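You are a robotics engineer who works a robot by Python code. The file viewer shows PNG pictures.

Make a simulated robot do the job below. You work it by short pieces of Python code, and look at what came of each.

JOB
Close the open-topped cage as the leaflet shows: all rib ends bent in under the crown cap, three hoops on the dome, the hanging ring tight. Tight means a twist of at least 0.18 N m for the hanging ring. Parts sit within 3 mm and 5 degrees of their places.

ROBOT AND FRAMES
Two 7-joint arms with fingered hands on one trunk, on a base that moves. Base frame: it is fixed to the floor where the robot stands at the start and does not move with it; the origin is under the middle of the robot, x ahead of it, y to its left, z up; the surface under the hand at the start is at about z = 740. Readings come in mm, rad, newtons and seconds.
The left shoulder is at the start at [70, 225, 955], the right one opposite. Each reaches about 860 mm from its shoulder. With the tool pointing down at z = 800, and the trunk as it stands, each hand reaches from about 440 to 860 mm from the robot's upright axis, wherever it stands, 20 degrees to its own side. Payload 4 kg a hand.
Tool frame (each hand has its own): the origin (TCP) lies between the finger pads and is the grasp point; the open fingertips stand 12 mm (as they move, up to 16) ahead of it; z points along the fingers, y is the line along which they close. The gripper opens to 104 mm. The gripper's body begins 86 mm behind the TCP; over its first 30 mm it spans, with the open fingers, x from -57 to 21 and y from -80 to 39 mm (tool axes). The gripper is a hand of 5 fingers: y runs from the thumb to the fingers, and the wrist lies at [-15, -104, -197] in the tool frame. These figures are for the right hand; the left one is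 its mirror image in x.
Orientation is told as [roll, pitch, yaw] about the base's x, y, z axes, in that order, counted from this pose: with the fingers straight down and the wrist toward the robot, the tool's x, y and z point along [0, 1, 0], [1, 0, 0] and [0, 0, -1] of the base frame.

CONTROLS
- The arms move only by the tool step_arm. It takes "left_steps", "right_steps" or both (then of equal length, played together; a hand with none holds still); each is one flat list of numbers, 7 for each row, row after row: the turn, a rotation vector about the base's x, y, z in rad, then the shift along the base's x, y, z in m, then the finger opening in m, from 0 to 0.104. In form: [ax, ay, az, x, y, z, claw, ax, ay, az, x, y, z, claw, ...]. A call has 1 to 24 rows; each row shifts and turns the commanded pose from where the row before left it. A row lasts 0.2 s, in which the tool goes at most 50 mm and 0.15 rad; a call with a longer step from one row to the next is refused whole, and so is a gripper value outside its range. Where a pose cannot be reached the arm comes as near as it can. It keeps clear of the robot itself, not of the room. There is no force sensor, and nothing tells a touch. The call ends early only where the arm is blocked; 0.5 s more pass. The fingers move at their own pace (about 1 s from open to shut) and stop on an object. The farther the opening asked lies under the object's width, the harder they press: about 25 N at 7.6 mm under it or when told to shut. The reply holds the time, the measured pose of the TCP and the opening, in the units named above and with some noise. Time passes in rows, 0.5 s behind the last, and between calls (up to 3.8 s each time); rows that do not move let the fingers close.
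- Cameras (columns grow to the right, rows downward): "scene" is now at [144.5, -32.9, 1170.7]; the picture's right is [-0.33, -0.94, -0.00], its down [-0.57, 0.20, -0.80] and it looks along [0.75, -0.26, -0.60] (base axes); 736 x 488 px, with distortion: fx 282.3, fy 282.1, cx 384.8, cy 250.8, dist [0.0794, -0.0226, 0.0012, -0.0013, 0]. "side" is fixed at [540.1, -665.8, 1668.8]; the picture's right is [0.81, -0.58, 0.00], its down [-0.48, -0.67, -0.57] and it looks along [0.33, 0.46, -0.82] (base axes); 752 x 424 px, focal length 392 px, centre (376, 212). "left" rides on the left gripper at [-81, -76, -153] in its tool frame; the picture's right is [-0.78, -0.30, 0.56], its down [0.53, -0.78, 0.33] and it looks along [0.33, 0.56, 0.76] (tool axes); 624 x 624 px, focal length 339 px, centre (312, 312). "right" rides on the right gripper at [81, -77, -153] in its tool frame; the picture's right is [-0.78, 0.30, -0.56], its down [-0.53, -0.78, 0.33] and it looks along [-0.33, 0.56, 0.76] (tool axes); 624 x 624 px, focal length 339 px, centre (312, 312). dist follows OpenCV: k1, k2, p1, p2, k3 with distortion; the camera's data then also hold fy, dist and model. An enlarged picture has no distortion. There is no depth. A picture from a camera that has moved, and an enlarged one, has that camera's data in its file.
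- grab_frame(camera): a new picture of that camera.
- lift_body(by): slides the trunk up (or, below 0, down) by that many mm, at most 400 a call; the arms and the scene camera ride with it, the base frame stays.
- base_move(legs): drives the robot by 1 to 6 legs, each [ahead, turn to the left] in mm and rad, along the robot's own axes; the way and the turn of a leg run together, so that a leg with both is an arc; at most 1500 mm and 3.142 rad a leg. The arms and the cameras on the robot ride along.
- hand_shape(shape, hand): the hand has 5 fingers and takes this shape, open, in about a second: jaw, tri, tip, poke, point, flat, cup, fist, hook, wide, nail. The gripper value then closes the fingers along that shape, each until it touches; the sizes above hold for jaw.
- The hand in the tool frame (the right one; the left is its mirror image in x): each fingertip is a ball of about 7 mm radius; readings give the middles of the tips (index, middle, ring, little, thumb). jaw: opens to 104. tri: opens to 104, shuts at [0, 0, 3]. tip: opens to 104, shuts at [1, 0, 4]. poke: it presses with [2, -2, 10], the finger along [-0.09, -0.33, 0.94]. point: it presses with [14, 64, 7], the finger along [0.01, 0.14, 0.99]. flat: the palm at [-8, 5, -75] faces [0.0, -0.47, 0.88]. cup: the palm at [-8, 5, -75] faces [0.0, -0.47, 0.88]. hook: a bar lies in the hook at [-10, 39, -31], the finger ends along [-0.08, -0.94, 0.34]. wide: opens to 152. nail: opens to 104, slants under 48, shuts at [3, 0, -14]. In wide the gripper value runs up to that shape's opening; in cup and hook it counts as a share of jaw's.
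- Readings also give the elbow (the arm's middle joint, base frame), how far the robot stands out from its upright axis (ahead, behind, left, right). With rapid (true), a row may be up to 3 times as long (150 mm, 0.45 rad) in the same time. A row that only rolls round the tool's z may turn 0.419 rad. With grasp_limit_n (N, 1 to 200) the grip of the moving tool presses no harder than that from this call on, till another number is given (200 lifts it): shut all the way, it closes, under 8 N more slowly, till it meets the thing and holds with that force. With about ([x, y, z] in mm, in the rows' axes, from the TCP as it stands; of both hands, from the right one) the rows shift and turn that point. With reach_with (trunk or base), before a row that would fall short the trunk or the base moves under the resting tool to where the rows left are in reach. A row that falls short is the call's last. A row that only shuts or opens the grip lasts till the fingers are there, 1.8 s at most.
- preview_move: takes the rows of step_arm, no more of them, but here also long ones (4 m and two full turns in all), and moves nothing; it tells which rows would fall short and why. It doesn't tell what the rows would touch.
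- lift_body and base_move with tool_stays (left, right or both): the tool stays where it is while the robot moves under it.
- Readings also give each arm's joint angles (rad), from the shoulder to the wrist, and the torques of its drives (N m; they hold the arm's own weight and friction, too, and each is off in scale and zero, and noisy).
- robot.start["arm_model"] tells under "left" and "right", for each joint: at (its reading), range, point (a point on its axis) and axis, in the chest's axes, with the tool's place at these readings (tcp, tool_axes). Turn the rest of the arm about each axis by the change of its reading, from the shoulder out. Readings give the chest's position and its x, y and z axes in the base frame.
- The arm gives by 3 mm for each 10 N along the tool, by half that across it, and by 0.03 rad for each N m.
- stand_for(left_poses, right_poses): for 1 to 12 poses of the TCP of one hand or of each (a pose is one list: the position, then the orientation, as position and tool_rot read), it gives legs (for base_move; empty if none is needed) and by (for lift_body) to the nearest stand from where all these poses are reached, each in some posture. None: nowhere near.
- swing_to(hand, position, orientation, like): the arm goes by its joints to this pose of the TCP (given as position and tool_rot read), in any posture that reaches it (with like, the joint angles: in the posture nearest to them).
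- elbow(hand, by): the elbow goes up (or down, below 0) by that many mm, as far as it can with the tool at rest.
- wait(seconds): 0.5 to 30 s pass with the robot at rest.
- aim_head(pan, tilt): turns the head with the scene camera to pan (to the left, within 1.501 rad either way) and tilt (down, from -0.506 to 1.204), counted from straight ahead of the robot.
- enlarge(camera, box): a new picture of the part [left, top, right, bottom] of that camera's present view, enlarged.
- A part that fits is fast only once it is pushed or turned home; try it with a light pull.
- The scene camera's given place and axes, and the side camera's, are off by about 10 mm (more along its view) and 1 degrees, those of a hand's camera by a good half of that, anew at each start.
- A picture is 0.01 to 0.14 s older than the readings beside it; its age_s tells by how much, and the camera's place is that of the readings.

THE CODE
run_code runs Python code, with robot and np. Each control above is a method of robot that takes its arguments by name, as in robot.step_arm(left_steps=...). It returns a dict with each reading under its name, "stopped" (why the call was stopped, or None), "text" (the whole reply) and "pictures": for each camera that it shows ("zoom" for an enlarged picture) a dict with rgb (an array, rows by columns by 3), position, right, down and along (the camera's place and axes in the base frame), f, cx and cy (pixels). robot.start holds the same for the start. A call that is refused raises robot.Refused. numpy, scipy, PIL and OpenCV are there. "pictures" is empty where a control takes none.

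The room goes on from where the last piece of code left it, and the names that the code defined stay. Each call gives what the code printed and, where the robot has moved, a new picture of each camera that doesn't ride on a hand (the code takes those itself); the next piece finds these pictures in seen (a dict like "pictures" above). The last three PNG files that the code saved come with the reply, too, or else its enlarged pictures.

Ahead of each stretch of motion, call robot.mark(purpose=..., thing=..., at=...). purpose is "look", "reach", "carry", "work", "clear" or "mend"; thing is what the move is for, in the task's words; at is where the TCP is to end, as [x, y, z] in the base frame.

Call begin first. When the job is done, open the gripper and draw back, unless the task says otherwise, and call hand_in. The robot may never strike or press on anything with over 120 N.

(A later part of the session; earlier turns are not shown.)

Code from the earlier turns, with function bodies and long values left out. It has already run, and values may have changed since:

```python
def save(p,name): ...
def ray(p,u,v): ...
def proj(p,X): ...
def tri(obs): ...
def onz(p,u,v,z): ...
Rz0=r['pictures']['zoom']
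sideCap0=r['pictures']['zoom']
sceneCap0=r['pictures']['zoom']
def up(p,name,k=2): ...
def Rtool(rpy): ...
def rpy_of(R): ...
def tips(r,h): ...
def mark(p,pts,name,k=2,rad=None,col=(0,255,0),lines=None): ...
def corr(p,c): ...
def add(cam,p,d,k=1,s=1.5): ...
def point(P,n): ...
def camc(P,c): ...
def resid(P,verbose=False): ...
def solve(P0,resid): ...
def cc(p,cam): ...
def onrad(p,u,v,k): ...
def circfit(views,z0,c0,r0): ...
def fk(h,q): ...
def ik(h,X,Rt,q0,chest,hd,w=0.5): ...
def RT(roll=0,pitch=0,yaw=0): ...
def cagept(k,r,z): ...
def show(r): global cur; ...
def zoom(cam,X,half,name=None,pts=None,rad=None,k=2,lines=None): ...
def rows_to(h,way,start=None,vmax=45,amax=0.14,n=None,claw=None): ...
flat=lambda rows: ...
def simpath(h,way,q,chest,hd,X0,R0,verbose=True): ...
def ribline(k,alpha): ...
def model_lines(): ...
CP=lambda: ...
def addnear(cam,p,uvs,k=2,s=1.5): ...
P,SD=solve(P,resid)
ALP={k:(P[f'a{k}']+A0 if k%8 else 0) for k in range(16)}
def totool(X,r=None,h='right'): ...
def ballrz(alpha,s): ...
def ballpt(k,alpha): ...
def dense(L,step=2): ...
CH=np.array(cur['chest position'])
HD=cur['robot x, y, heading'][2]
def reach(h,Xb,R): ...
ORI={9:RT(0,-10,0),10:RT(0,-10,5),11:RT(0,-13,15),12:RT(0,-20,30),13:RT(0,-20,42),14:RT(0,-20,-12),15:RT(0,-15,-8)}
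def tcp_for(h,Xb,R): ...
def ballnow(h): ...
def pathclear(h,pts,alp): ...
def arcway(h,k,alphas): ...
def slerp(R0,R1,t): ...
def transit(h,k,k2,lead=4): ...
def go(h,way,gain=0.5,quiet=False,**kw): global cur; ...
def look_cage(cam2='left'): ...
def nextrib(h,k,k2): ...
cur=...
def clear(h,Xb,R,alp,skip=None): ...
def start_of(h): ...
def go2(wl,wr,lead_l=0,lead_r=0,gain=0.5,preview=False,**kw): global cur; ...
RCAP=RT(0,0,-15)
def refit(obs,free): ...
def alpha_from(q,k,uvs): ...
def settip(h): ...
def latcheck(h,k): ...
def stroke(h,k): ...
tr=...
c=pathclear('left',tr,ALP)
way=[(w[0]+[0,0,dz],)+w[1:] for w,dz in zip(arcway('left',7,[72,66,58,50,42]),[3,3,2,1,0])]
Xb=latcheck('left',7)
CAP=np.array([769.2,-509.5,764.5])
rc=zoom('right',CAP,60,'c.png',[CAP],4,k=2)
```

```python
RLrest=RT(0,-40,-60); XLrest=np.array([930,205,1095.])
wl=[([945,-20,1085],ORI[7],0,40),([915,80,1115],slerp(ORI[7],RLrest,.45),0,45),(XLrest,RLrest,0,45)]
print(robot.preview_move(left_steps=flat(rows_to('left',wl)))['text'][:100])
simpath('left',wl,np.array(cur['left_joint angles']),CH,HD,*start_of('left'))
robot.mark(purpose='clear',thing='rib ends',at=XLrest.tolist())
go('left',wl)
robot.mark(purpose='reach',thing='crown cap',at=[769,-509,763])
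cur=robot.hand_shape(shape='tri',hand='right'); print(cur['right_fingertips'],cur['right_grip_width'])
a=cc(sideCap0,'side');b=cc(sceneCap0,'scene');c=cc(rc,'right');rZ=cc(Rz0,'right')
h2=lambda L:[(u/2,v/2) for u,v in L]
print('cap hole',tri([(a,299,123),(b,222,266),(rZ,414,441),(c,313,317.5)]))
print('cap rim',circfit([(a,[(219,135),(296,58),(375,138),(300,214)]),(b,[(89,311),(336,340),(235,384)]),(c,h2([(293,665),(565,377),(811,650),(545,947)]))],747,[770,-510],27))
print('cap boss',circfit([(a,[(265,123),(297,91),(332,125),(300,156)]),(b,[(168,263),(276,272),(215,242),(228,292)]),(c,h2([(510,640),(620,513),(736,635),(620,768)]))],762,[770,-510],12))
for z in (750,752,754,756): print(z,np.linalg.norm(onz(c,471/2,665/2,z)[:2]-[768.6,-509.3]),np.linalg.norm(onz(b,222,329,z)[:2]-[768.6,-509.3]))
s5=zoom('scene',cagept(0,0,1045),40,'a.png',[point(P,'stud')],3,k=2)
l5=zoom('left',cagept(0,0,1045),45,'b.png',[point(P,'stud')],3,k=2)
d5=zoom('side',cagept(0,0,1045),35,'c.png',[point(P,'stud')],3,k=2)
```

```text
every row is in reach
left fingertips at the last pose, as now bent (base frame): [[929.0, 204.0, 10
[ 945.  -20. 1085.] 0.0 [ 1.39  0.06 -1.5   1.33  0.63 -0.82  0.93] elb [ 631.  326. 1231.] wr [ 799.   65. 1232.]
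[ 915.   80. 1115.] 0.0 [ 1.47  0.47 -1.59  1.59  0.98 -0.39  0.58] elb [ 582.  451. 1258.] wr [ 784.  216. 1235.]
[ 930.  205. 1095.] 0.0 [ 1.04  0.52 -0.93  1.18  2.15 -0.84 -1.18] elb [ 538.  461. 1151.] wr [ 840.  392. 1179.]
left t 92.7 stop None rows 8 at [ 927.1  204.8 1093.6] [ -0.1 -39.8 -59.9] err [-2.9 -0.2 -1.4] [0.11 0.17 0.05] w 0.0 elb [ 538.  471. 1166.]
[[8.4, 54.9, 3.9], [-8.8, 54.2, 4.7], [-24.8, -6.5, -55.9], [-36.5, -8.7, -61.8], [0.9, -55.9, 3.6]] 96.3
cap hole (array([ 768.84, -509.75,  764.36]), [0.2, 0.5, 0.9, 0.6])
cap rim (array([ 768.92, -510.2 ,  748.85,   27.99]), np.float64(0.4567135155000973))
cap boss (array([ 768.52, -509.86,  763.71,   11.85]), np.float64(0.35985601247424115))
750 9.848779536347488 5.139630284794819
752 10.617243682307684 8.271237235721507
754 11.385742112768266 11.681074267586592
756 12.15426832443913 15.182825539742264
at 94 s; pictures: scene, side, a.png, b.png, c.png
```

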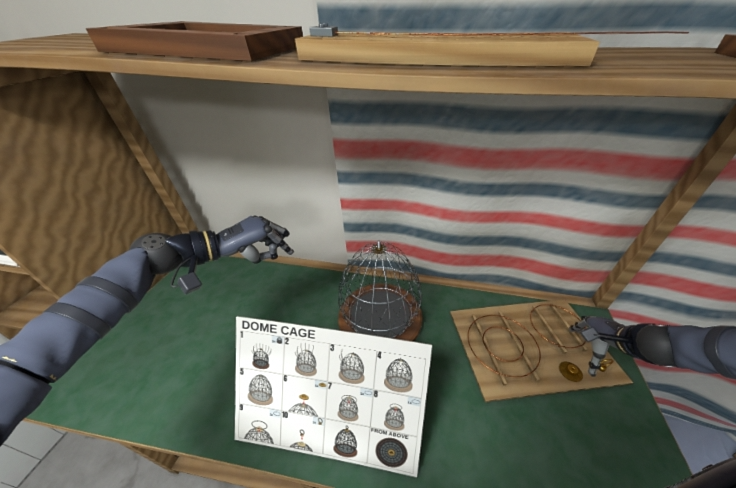

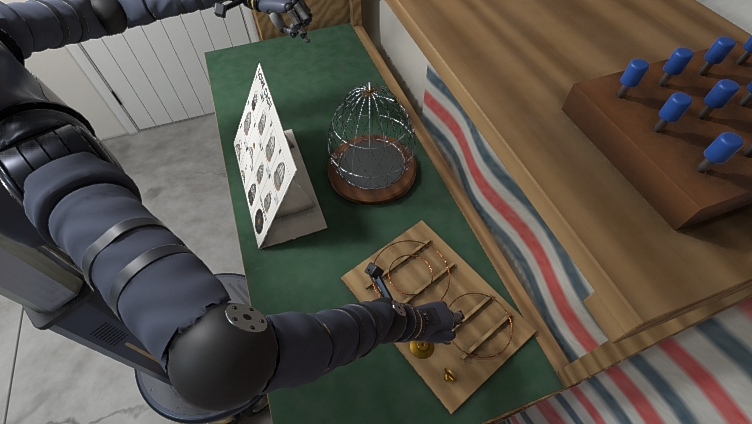

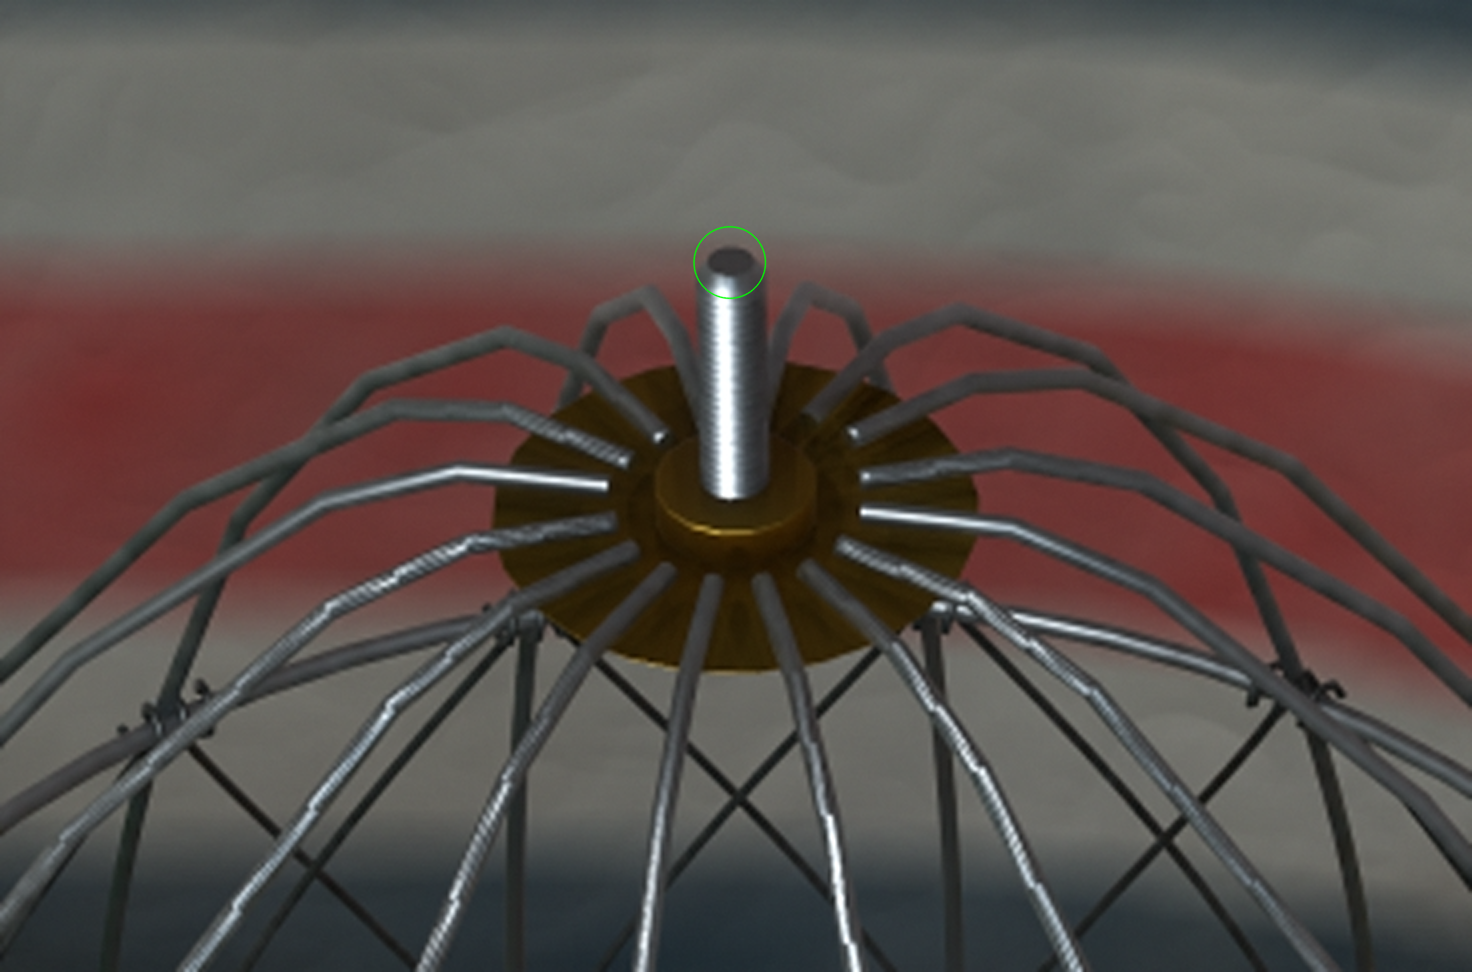

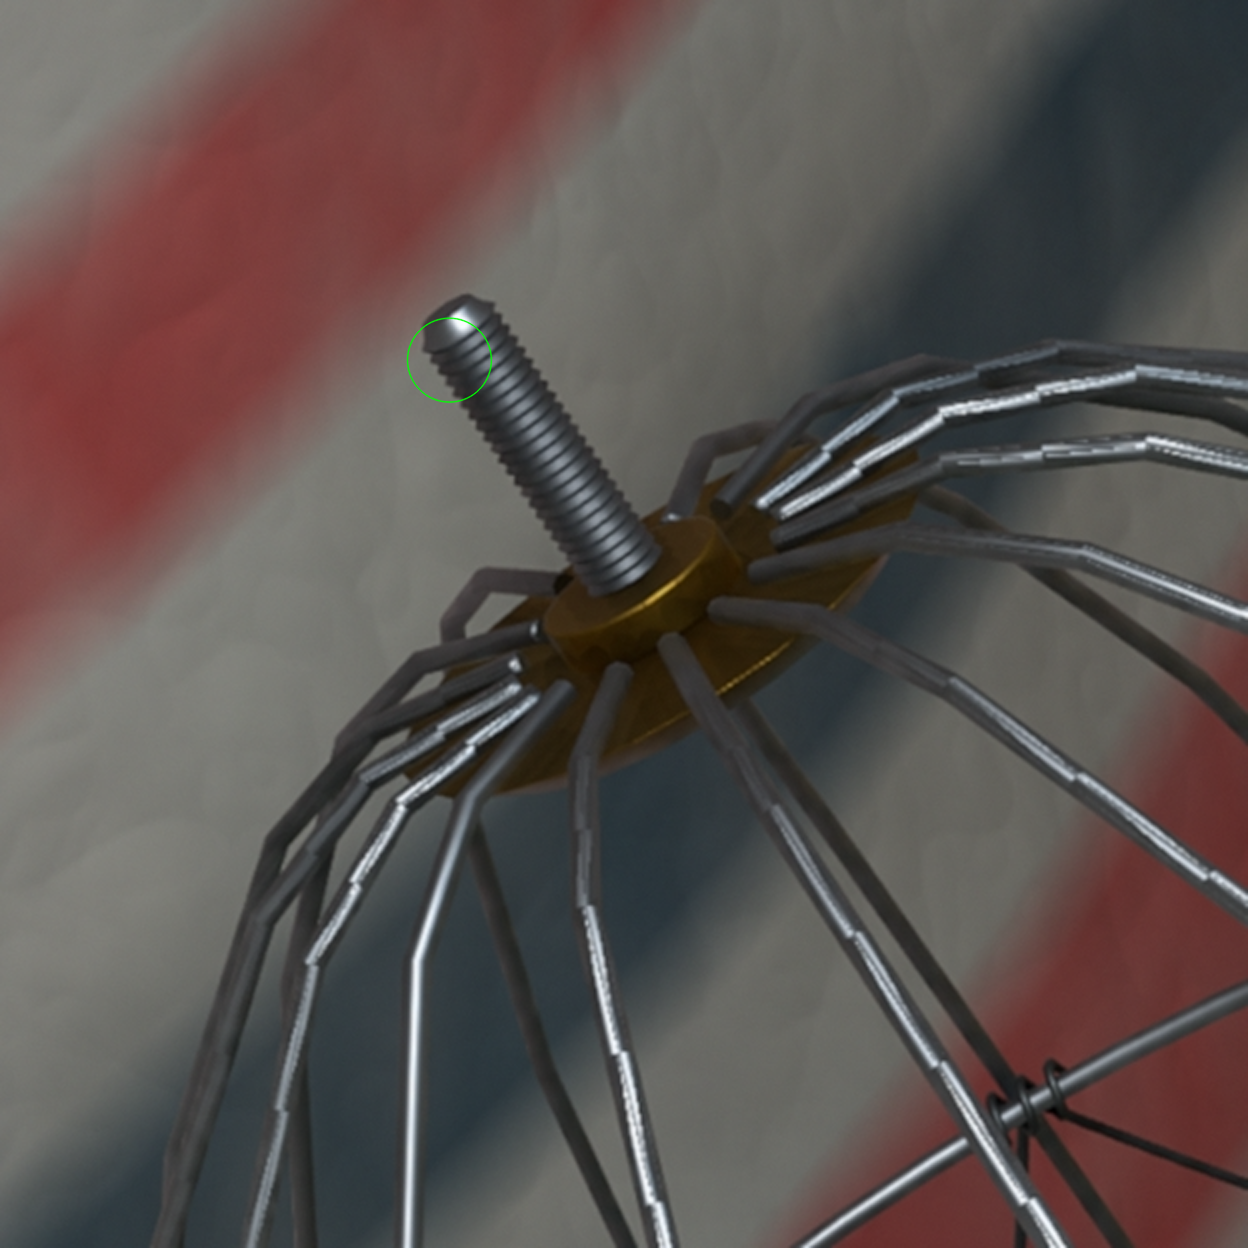

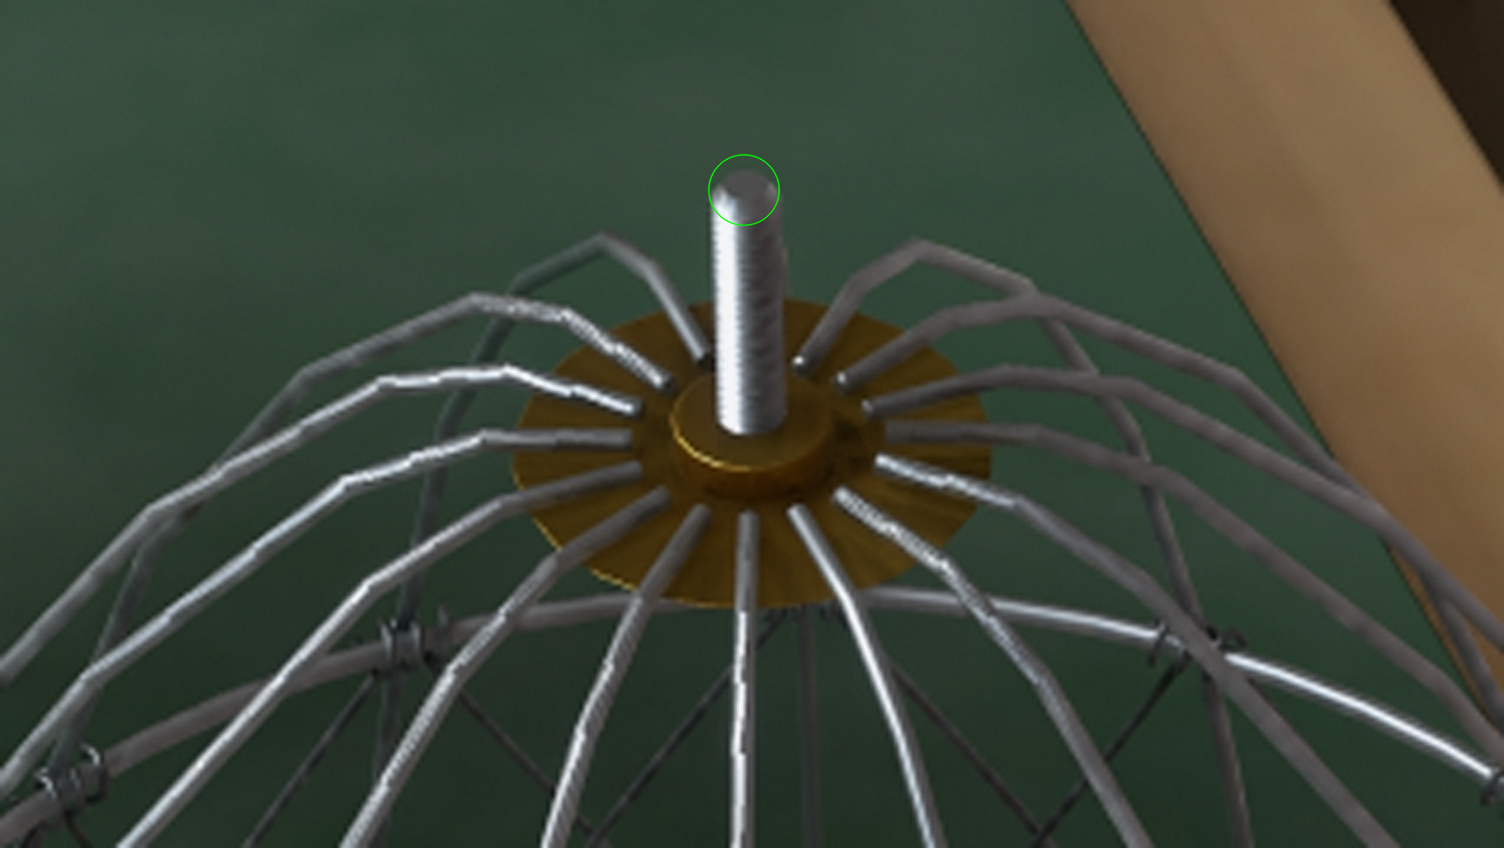

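```python
CAP=np.array([768.8,-509.8,764.])
go('right',[(CAP+[0,0,45]+[2,2,0],RCAP,60,25),(CAP+[0,0,18],RCAP,40,14)],gain=0.6)
print(cur['right_fingertips'],cur['right_joint angles'])
T=tips(cur,'right')[[0,1,4]]
rc2=zoom('right',CAP+[0,0,5],45,'a.png',T,7,k=2,lines=[CAP+12*np.c_[np.cos(np.linspace(0,6.3,40)),np.sin(np.linspace(0,6.3,40)),np.zeros(40)]])
zoom('scene',CAP+[0,0,5],45,'b.png',T,7,k=1,lines=[CAP+12*np.c_[np.cos(np.linspace(0,6.3,40)),np.sin(np.linspace(0,6.3,40)),np.zeros(40)]]);
```

```text
right t 95.1 stop None rows 4 at [ 769.2 -510.8  781.9] [ -0.1  -0.1 -15. ] err [ 0.4 -1.  -0.1] [-0.13 -0.03  0.05] w 40.3 elb [ 474. -493. 1225.]
[[8.1, 26.7, 3.3], [-8.3, 26.4, 3.2], [-24.8, -7.2, -55.8], [-35.4, -7.6, -62.1], [-0.2, -24.7, 2.0]] [-0.073, 1.415, -0.822, 1.388, 0.201, -0.213, 1.623]
at 95 s; pictures: scene, side, a.png, b.png
```

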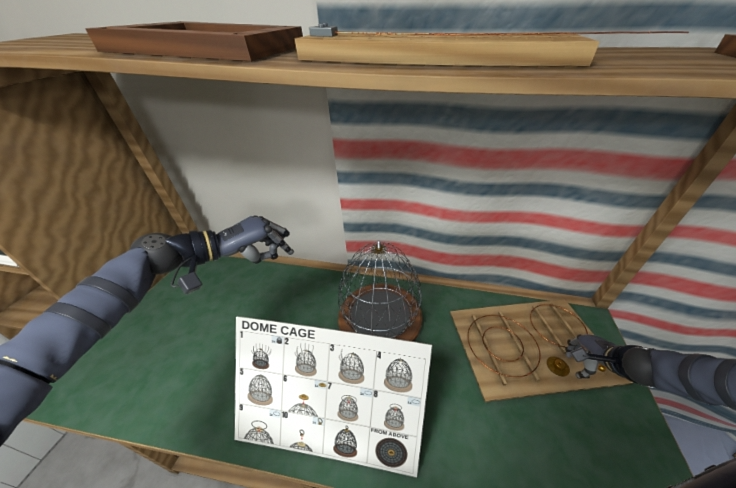

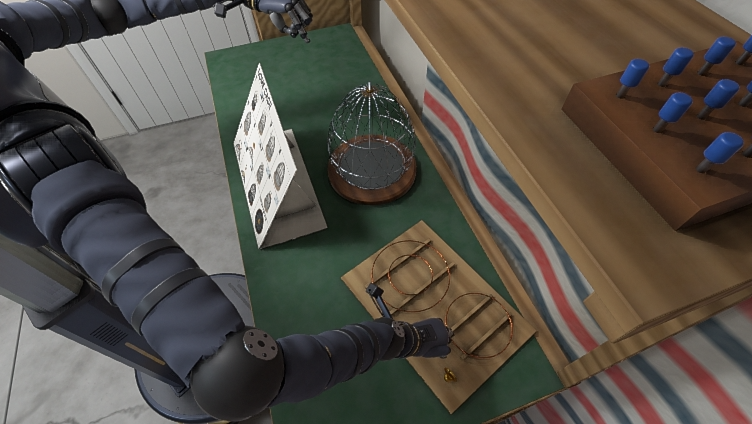

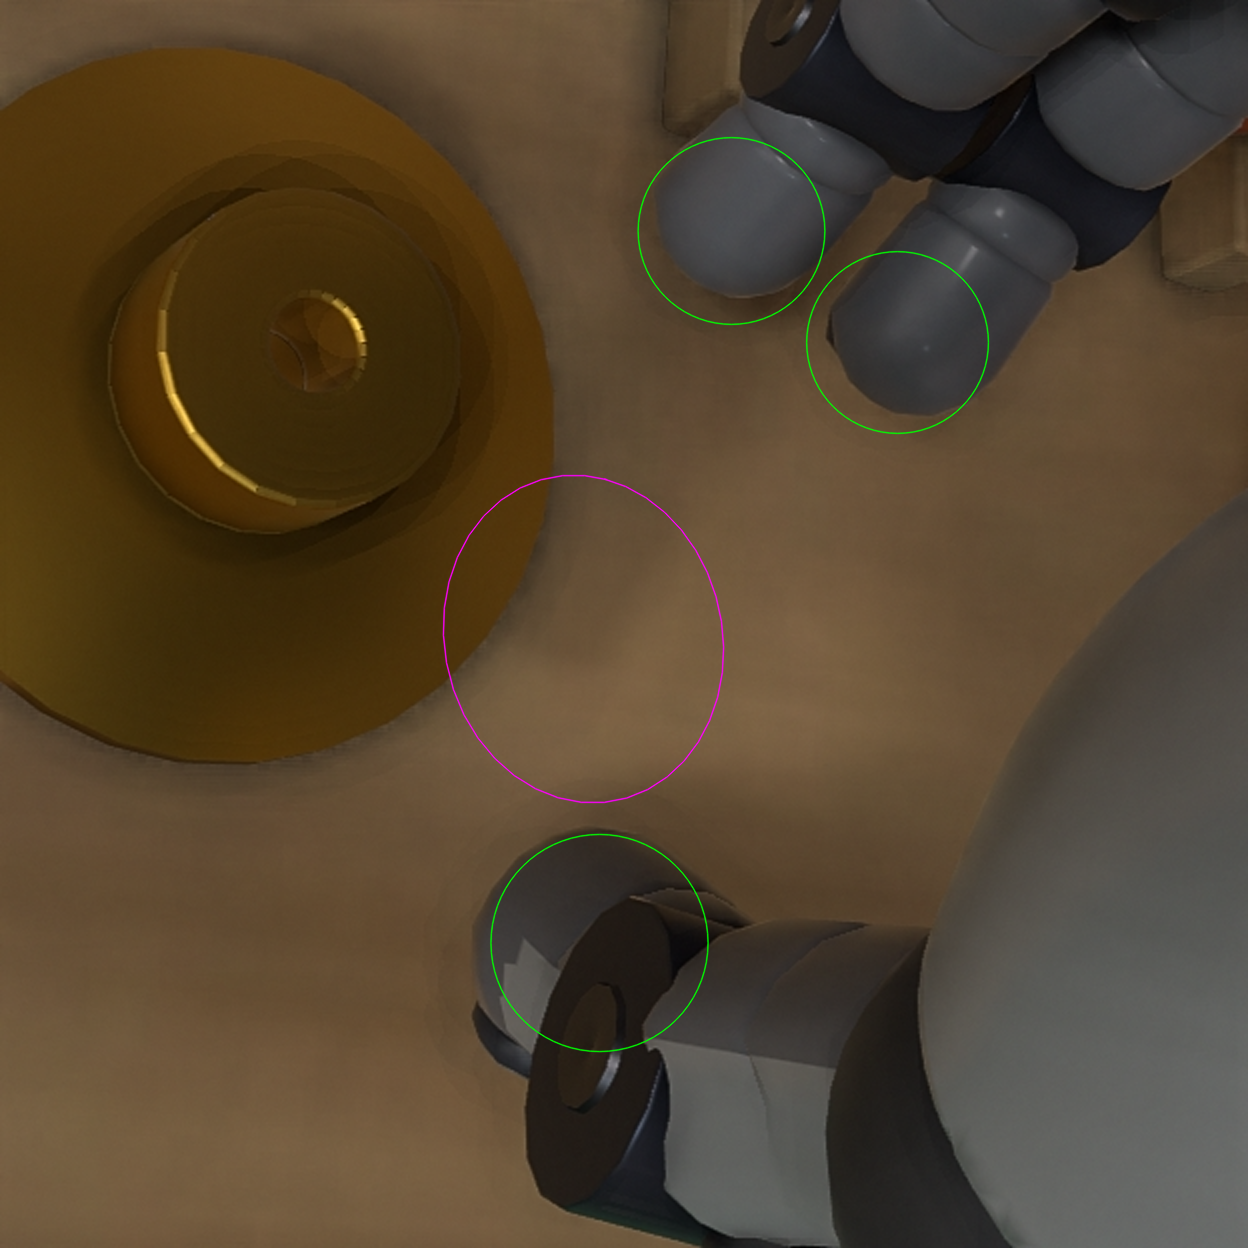

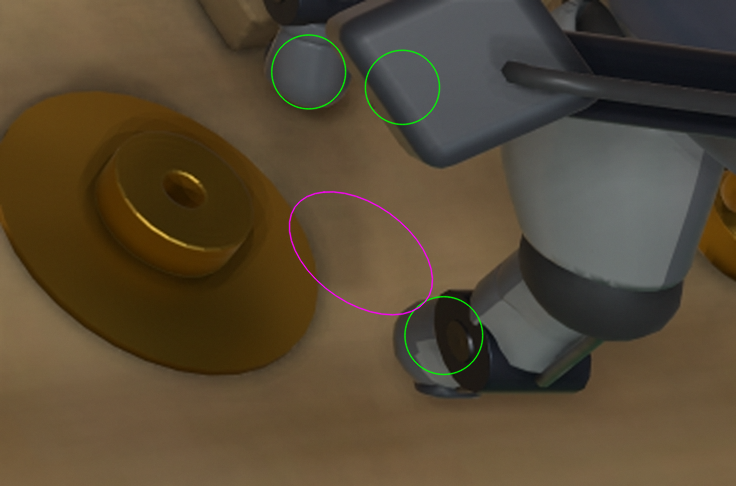

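```python
circ=lambda C,r,n=60: np.array(C)+r*np.c_[np.cos(np.linspace(0,2*np.pi,n)),np.sin(np.linspace(0,2*np.pi,n)),np.zeros(n)]
c=cc(rc2,'right')
X=onz(c,316/2,341/2,764); print(X)
rc3=zoom('right',X,45,'a.png',None,7,k=2,lines=[circ(X,12),circ(X-[0,0,15],28)])
sc3=zoom('scene',X,45,'b.png',None,7,k=2,lines=[circ(X,12),circ(X-[0,0,15],28)])
HOOP={'big':([854.5,-356,761.5],97.9),'small':([855,-356,761.5],55.1),'mid':([906,-548.3,761.5],76.3)}
zoom('scene',[860,-460,760],190,'c.png',[[775.2,-597,793]],3,k=2,lines=[circ(*v) for v in HOOP.values()]);
```

```text
[ 785.   -484.61  764.  ]
at 95 s; pictures: a.png, b.png, c.png
```

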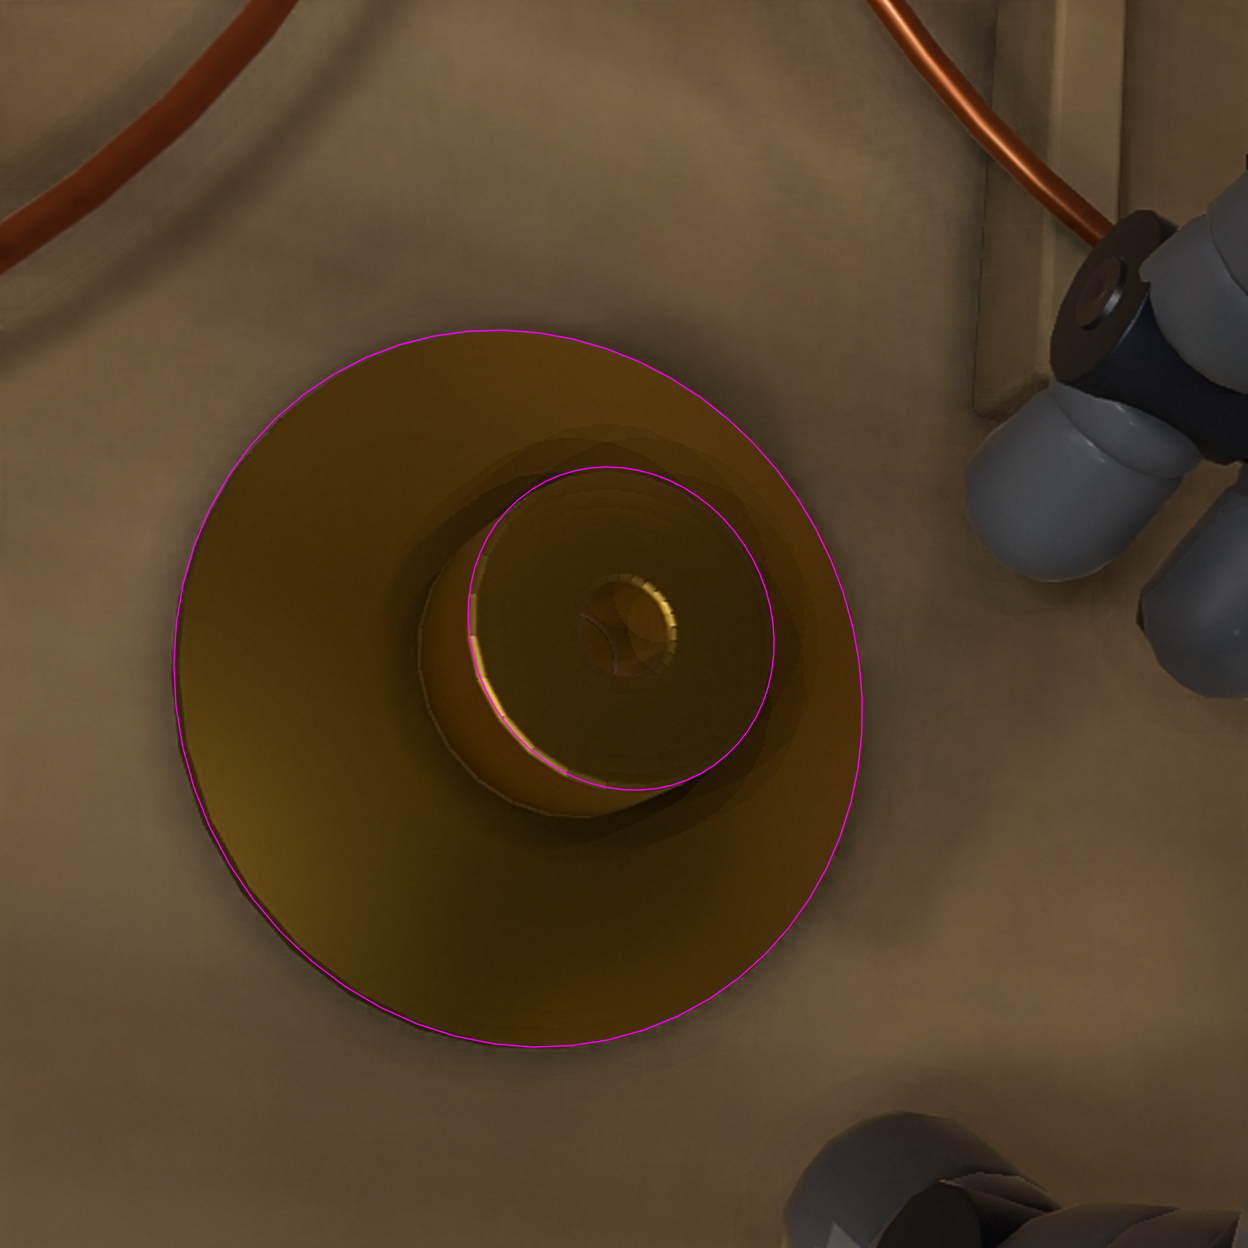

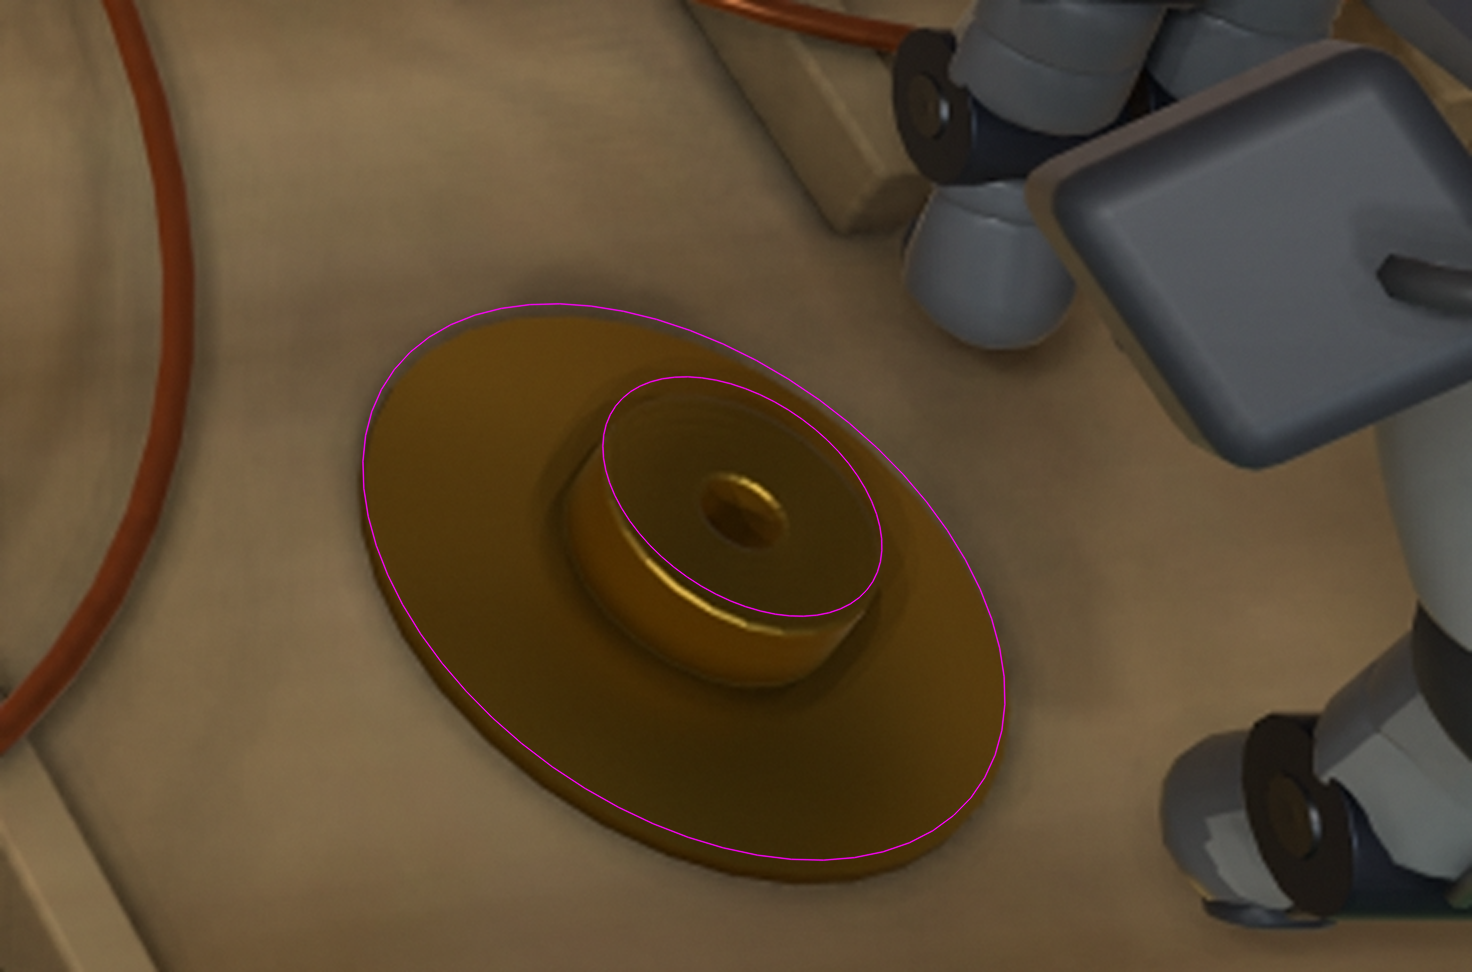

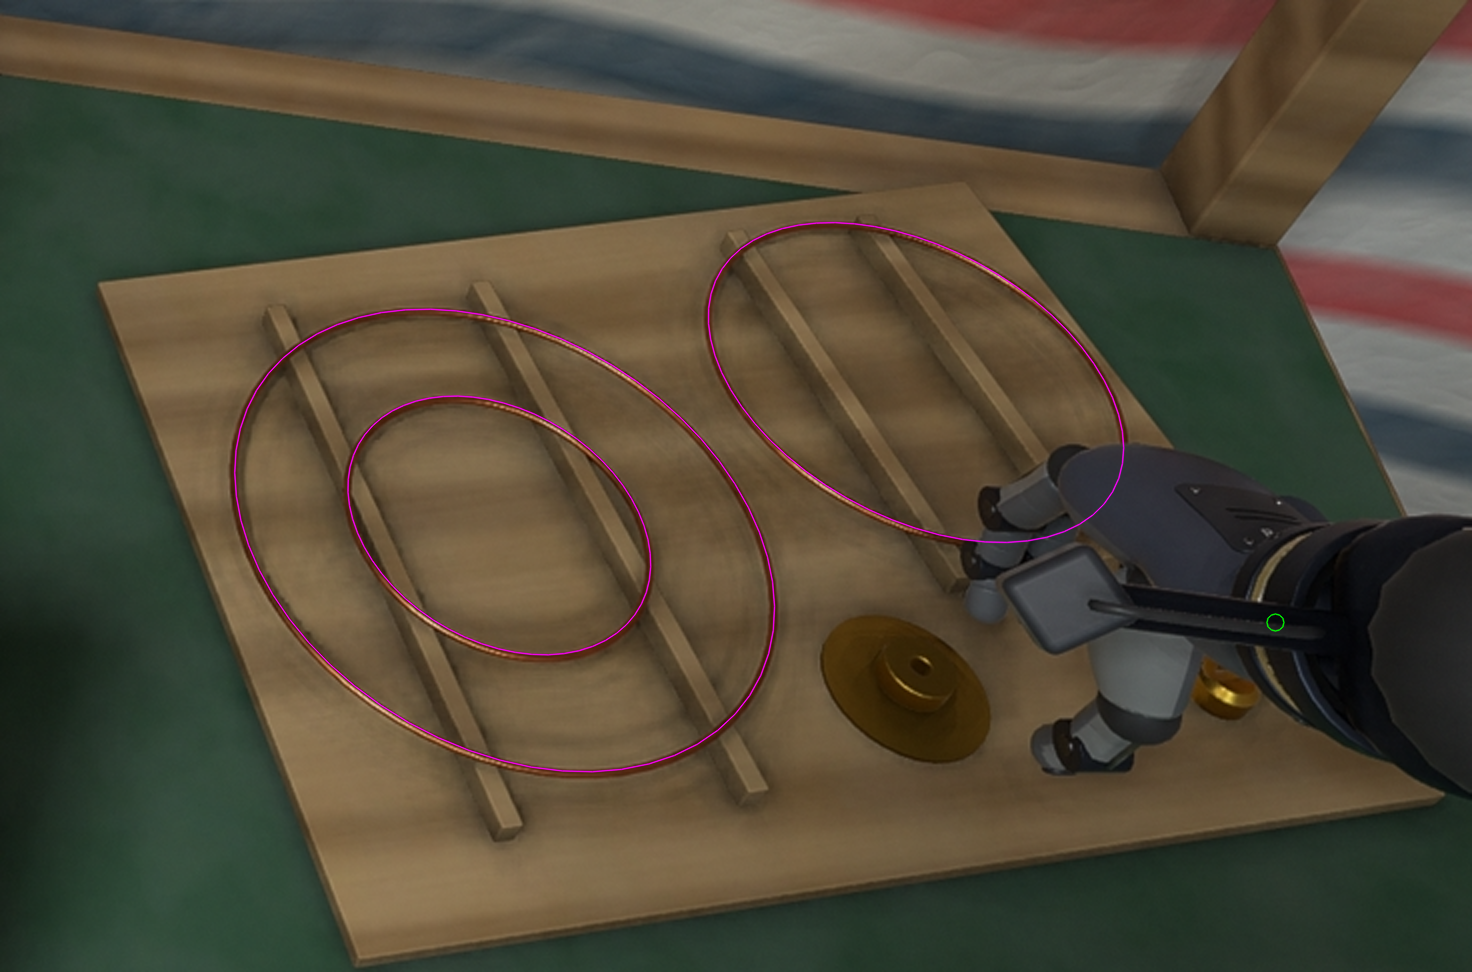

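```python
CAP=np.array([784.9,-484.7,763.8])
G=CAP-RCAP[:,1]*0.5
robot.mark(purpose='reach',thing='crown cap',at=G.tolist())
go('right',[(G+[0,0,13],RCAP,40,18),(G+[0,0,0],RCAP,40,7)],gain=0.6)
print(cur['right_fingertips'])
T=tips(cur,'right')[[0,1,4]]; print(T)
rc2=zoom('right',CAP,40,'a.png',T,7,k=1,lines=[circ(CAP,12)])
zoom('scene',CAP,40,'b.png',T,7,k=1,lines=[circ(CAP,12)]);
```

```text
right t 96.3 stop None rows 4 at [ 784.1 -485.8  763.7] [ -0.1  -0.1 -15. ] err [-0.32 -1.23 -0.1 ] [-0.13 -0.03  0.05] w 39.0 elb [ 478. -488. 1196.]
[[8.4, 27.3, 3.8], [-9.2, 26.5, 4.1], [-24.4, -6.5, -54.9], [-36.7, -8.2, -61.7], [-1.4, -28.0, 3.0]]
[[ 812.64 -484.74  759.91]
 [ 807.33 -501.54  759.64]
 [ 756.69 -479.93  760.67]]
at 96 s; pictures: scene, side, a.png, b.png
```

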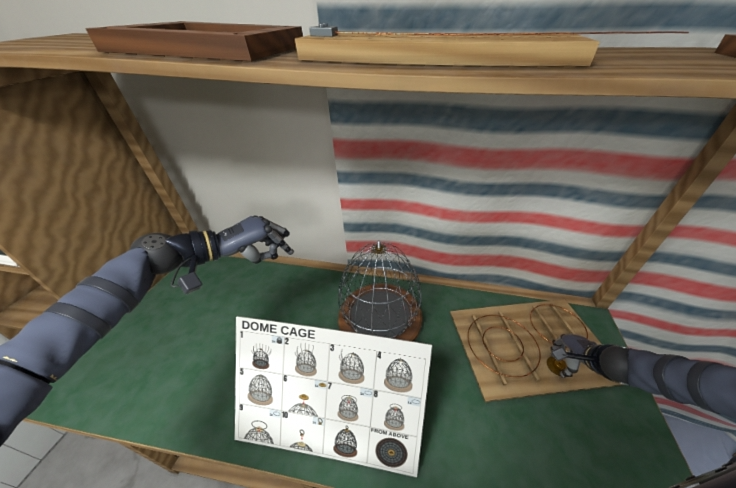

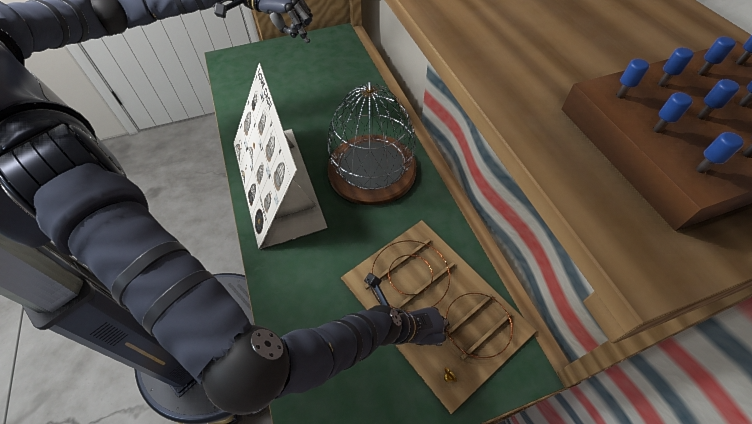

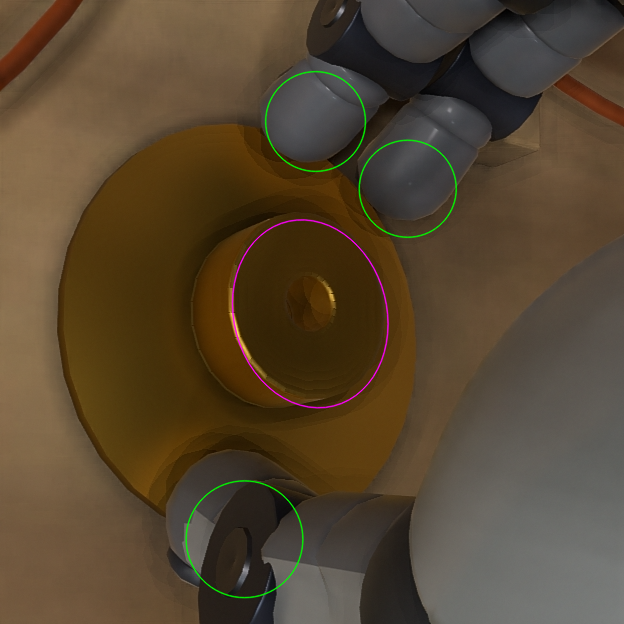

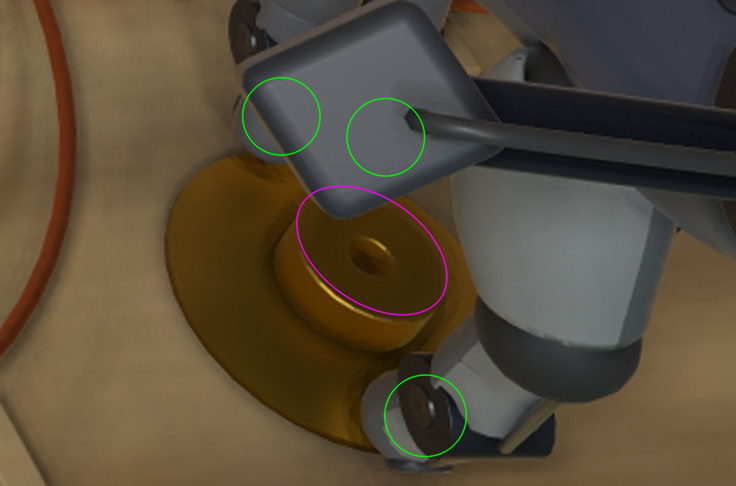

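```python
def grip(h,w,**kw):
    global cur
    cur=robot.step_arm(**{h+'_steps':[0,0,0,0,0,0,w/1000]},**kw); print('grip',cur['time'],cur[h+'_grip_width'],cur[h+'_fingertips'],np.array(cur[h+'_position'])); return cur
grip('right',0,grasp_limit_n=15)
robot.mark(purpose='carry',thing='crown cap',at=cagept(0,0,1062).tolist())
go('right',[(G+[0,0,10],RCAP,0,10),(G+[0,5,40],RCAP,0,30)],gain=0.5); print(cur['right_fingertips'])
Xt=np.array(cur['right_position'])
rc4=zoom('right',Xt,40,'a.png',None,7,k=2,lines=[circ(Xt,12),circ(Xt-[0,0,15],28)])
sc4=zoom('scene',Xt,40,'b.png',None,7,k=2,lines=[circ(Xt,12),circ(Xt-[0,0,15],28)]);
```

```text
grip 97.6 18.6 [[9.0, 14.6, 3.8], [-8.2, 12.9, 3.5], [-24.4, -6.5, -54.9], [-36.7, -8.2, -61.7], [0.0, -22.1, 3.5]] [ 784.9 -485.5  764.1]
right t 99.0 stop None rows 4 at [ 783.7 -478.6  802.2] [  0.    0.1 -15.2] err [-0.72  0.97 -1.6 ] [ 0.01  0.06 -0.18] w 12.2 elb [ 477. -493. 1232.]
[[9.6, 15.3, 4.7], [-10.2, 5.3, 1.9], [-23.7, -6.7, -64.3], [-36.3, -6.9, -69.3], [0.4, -14.8, 3.1]]
at 99 s; pictures: scene, side, a.png, b.png
```

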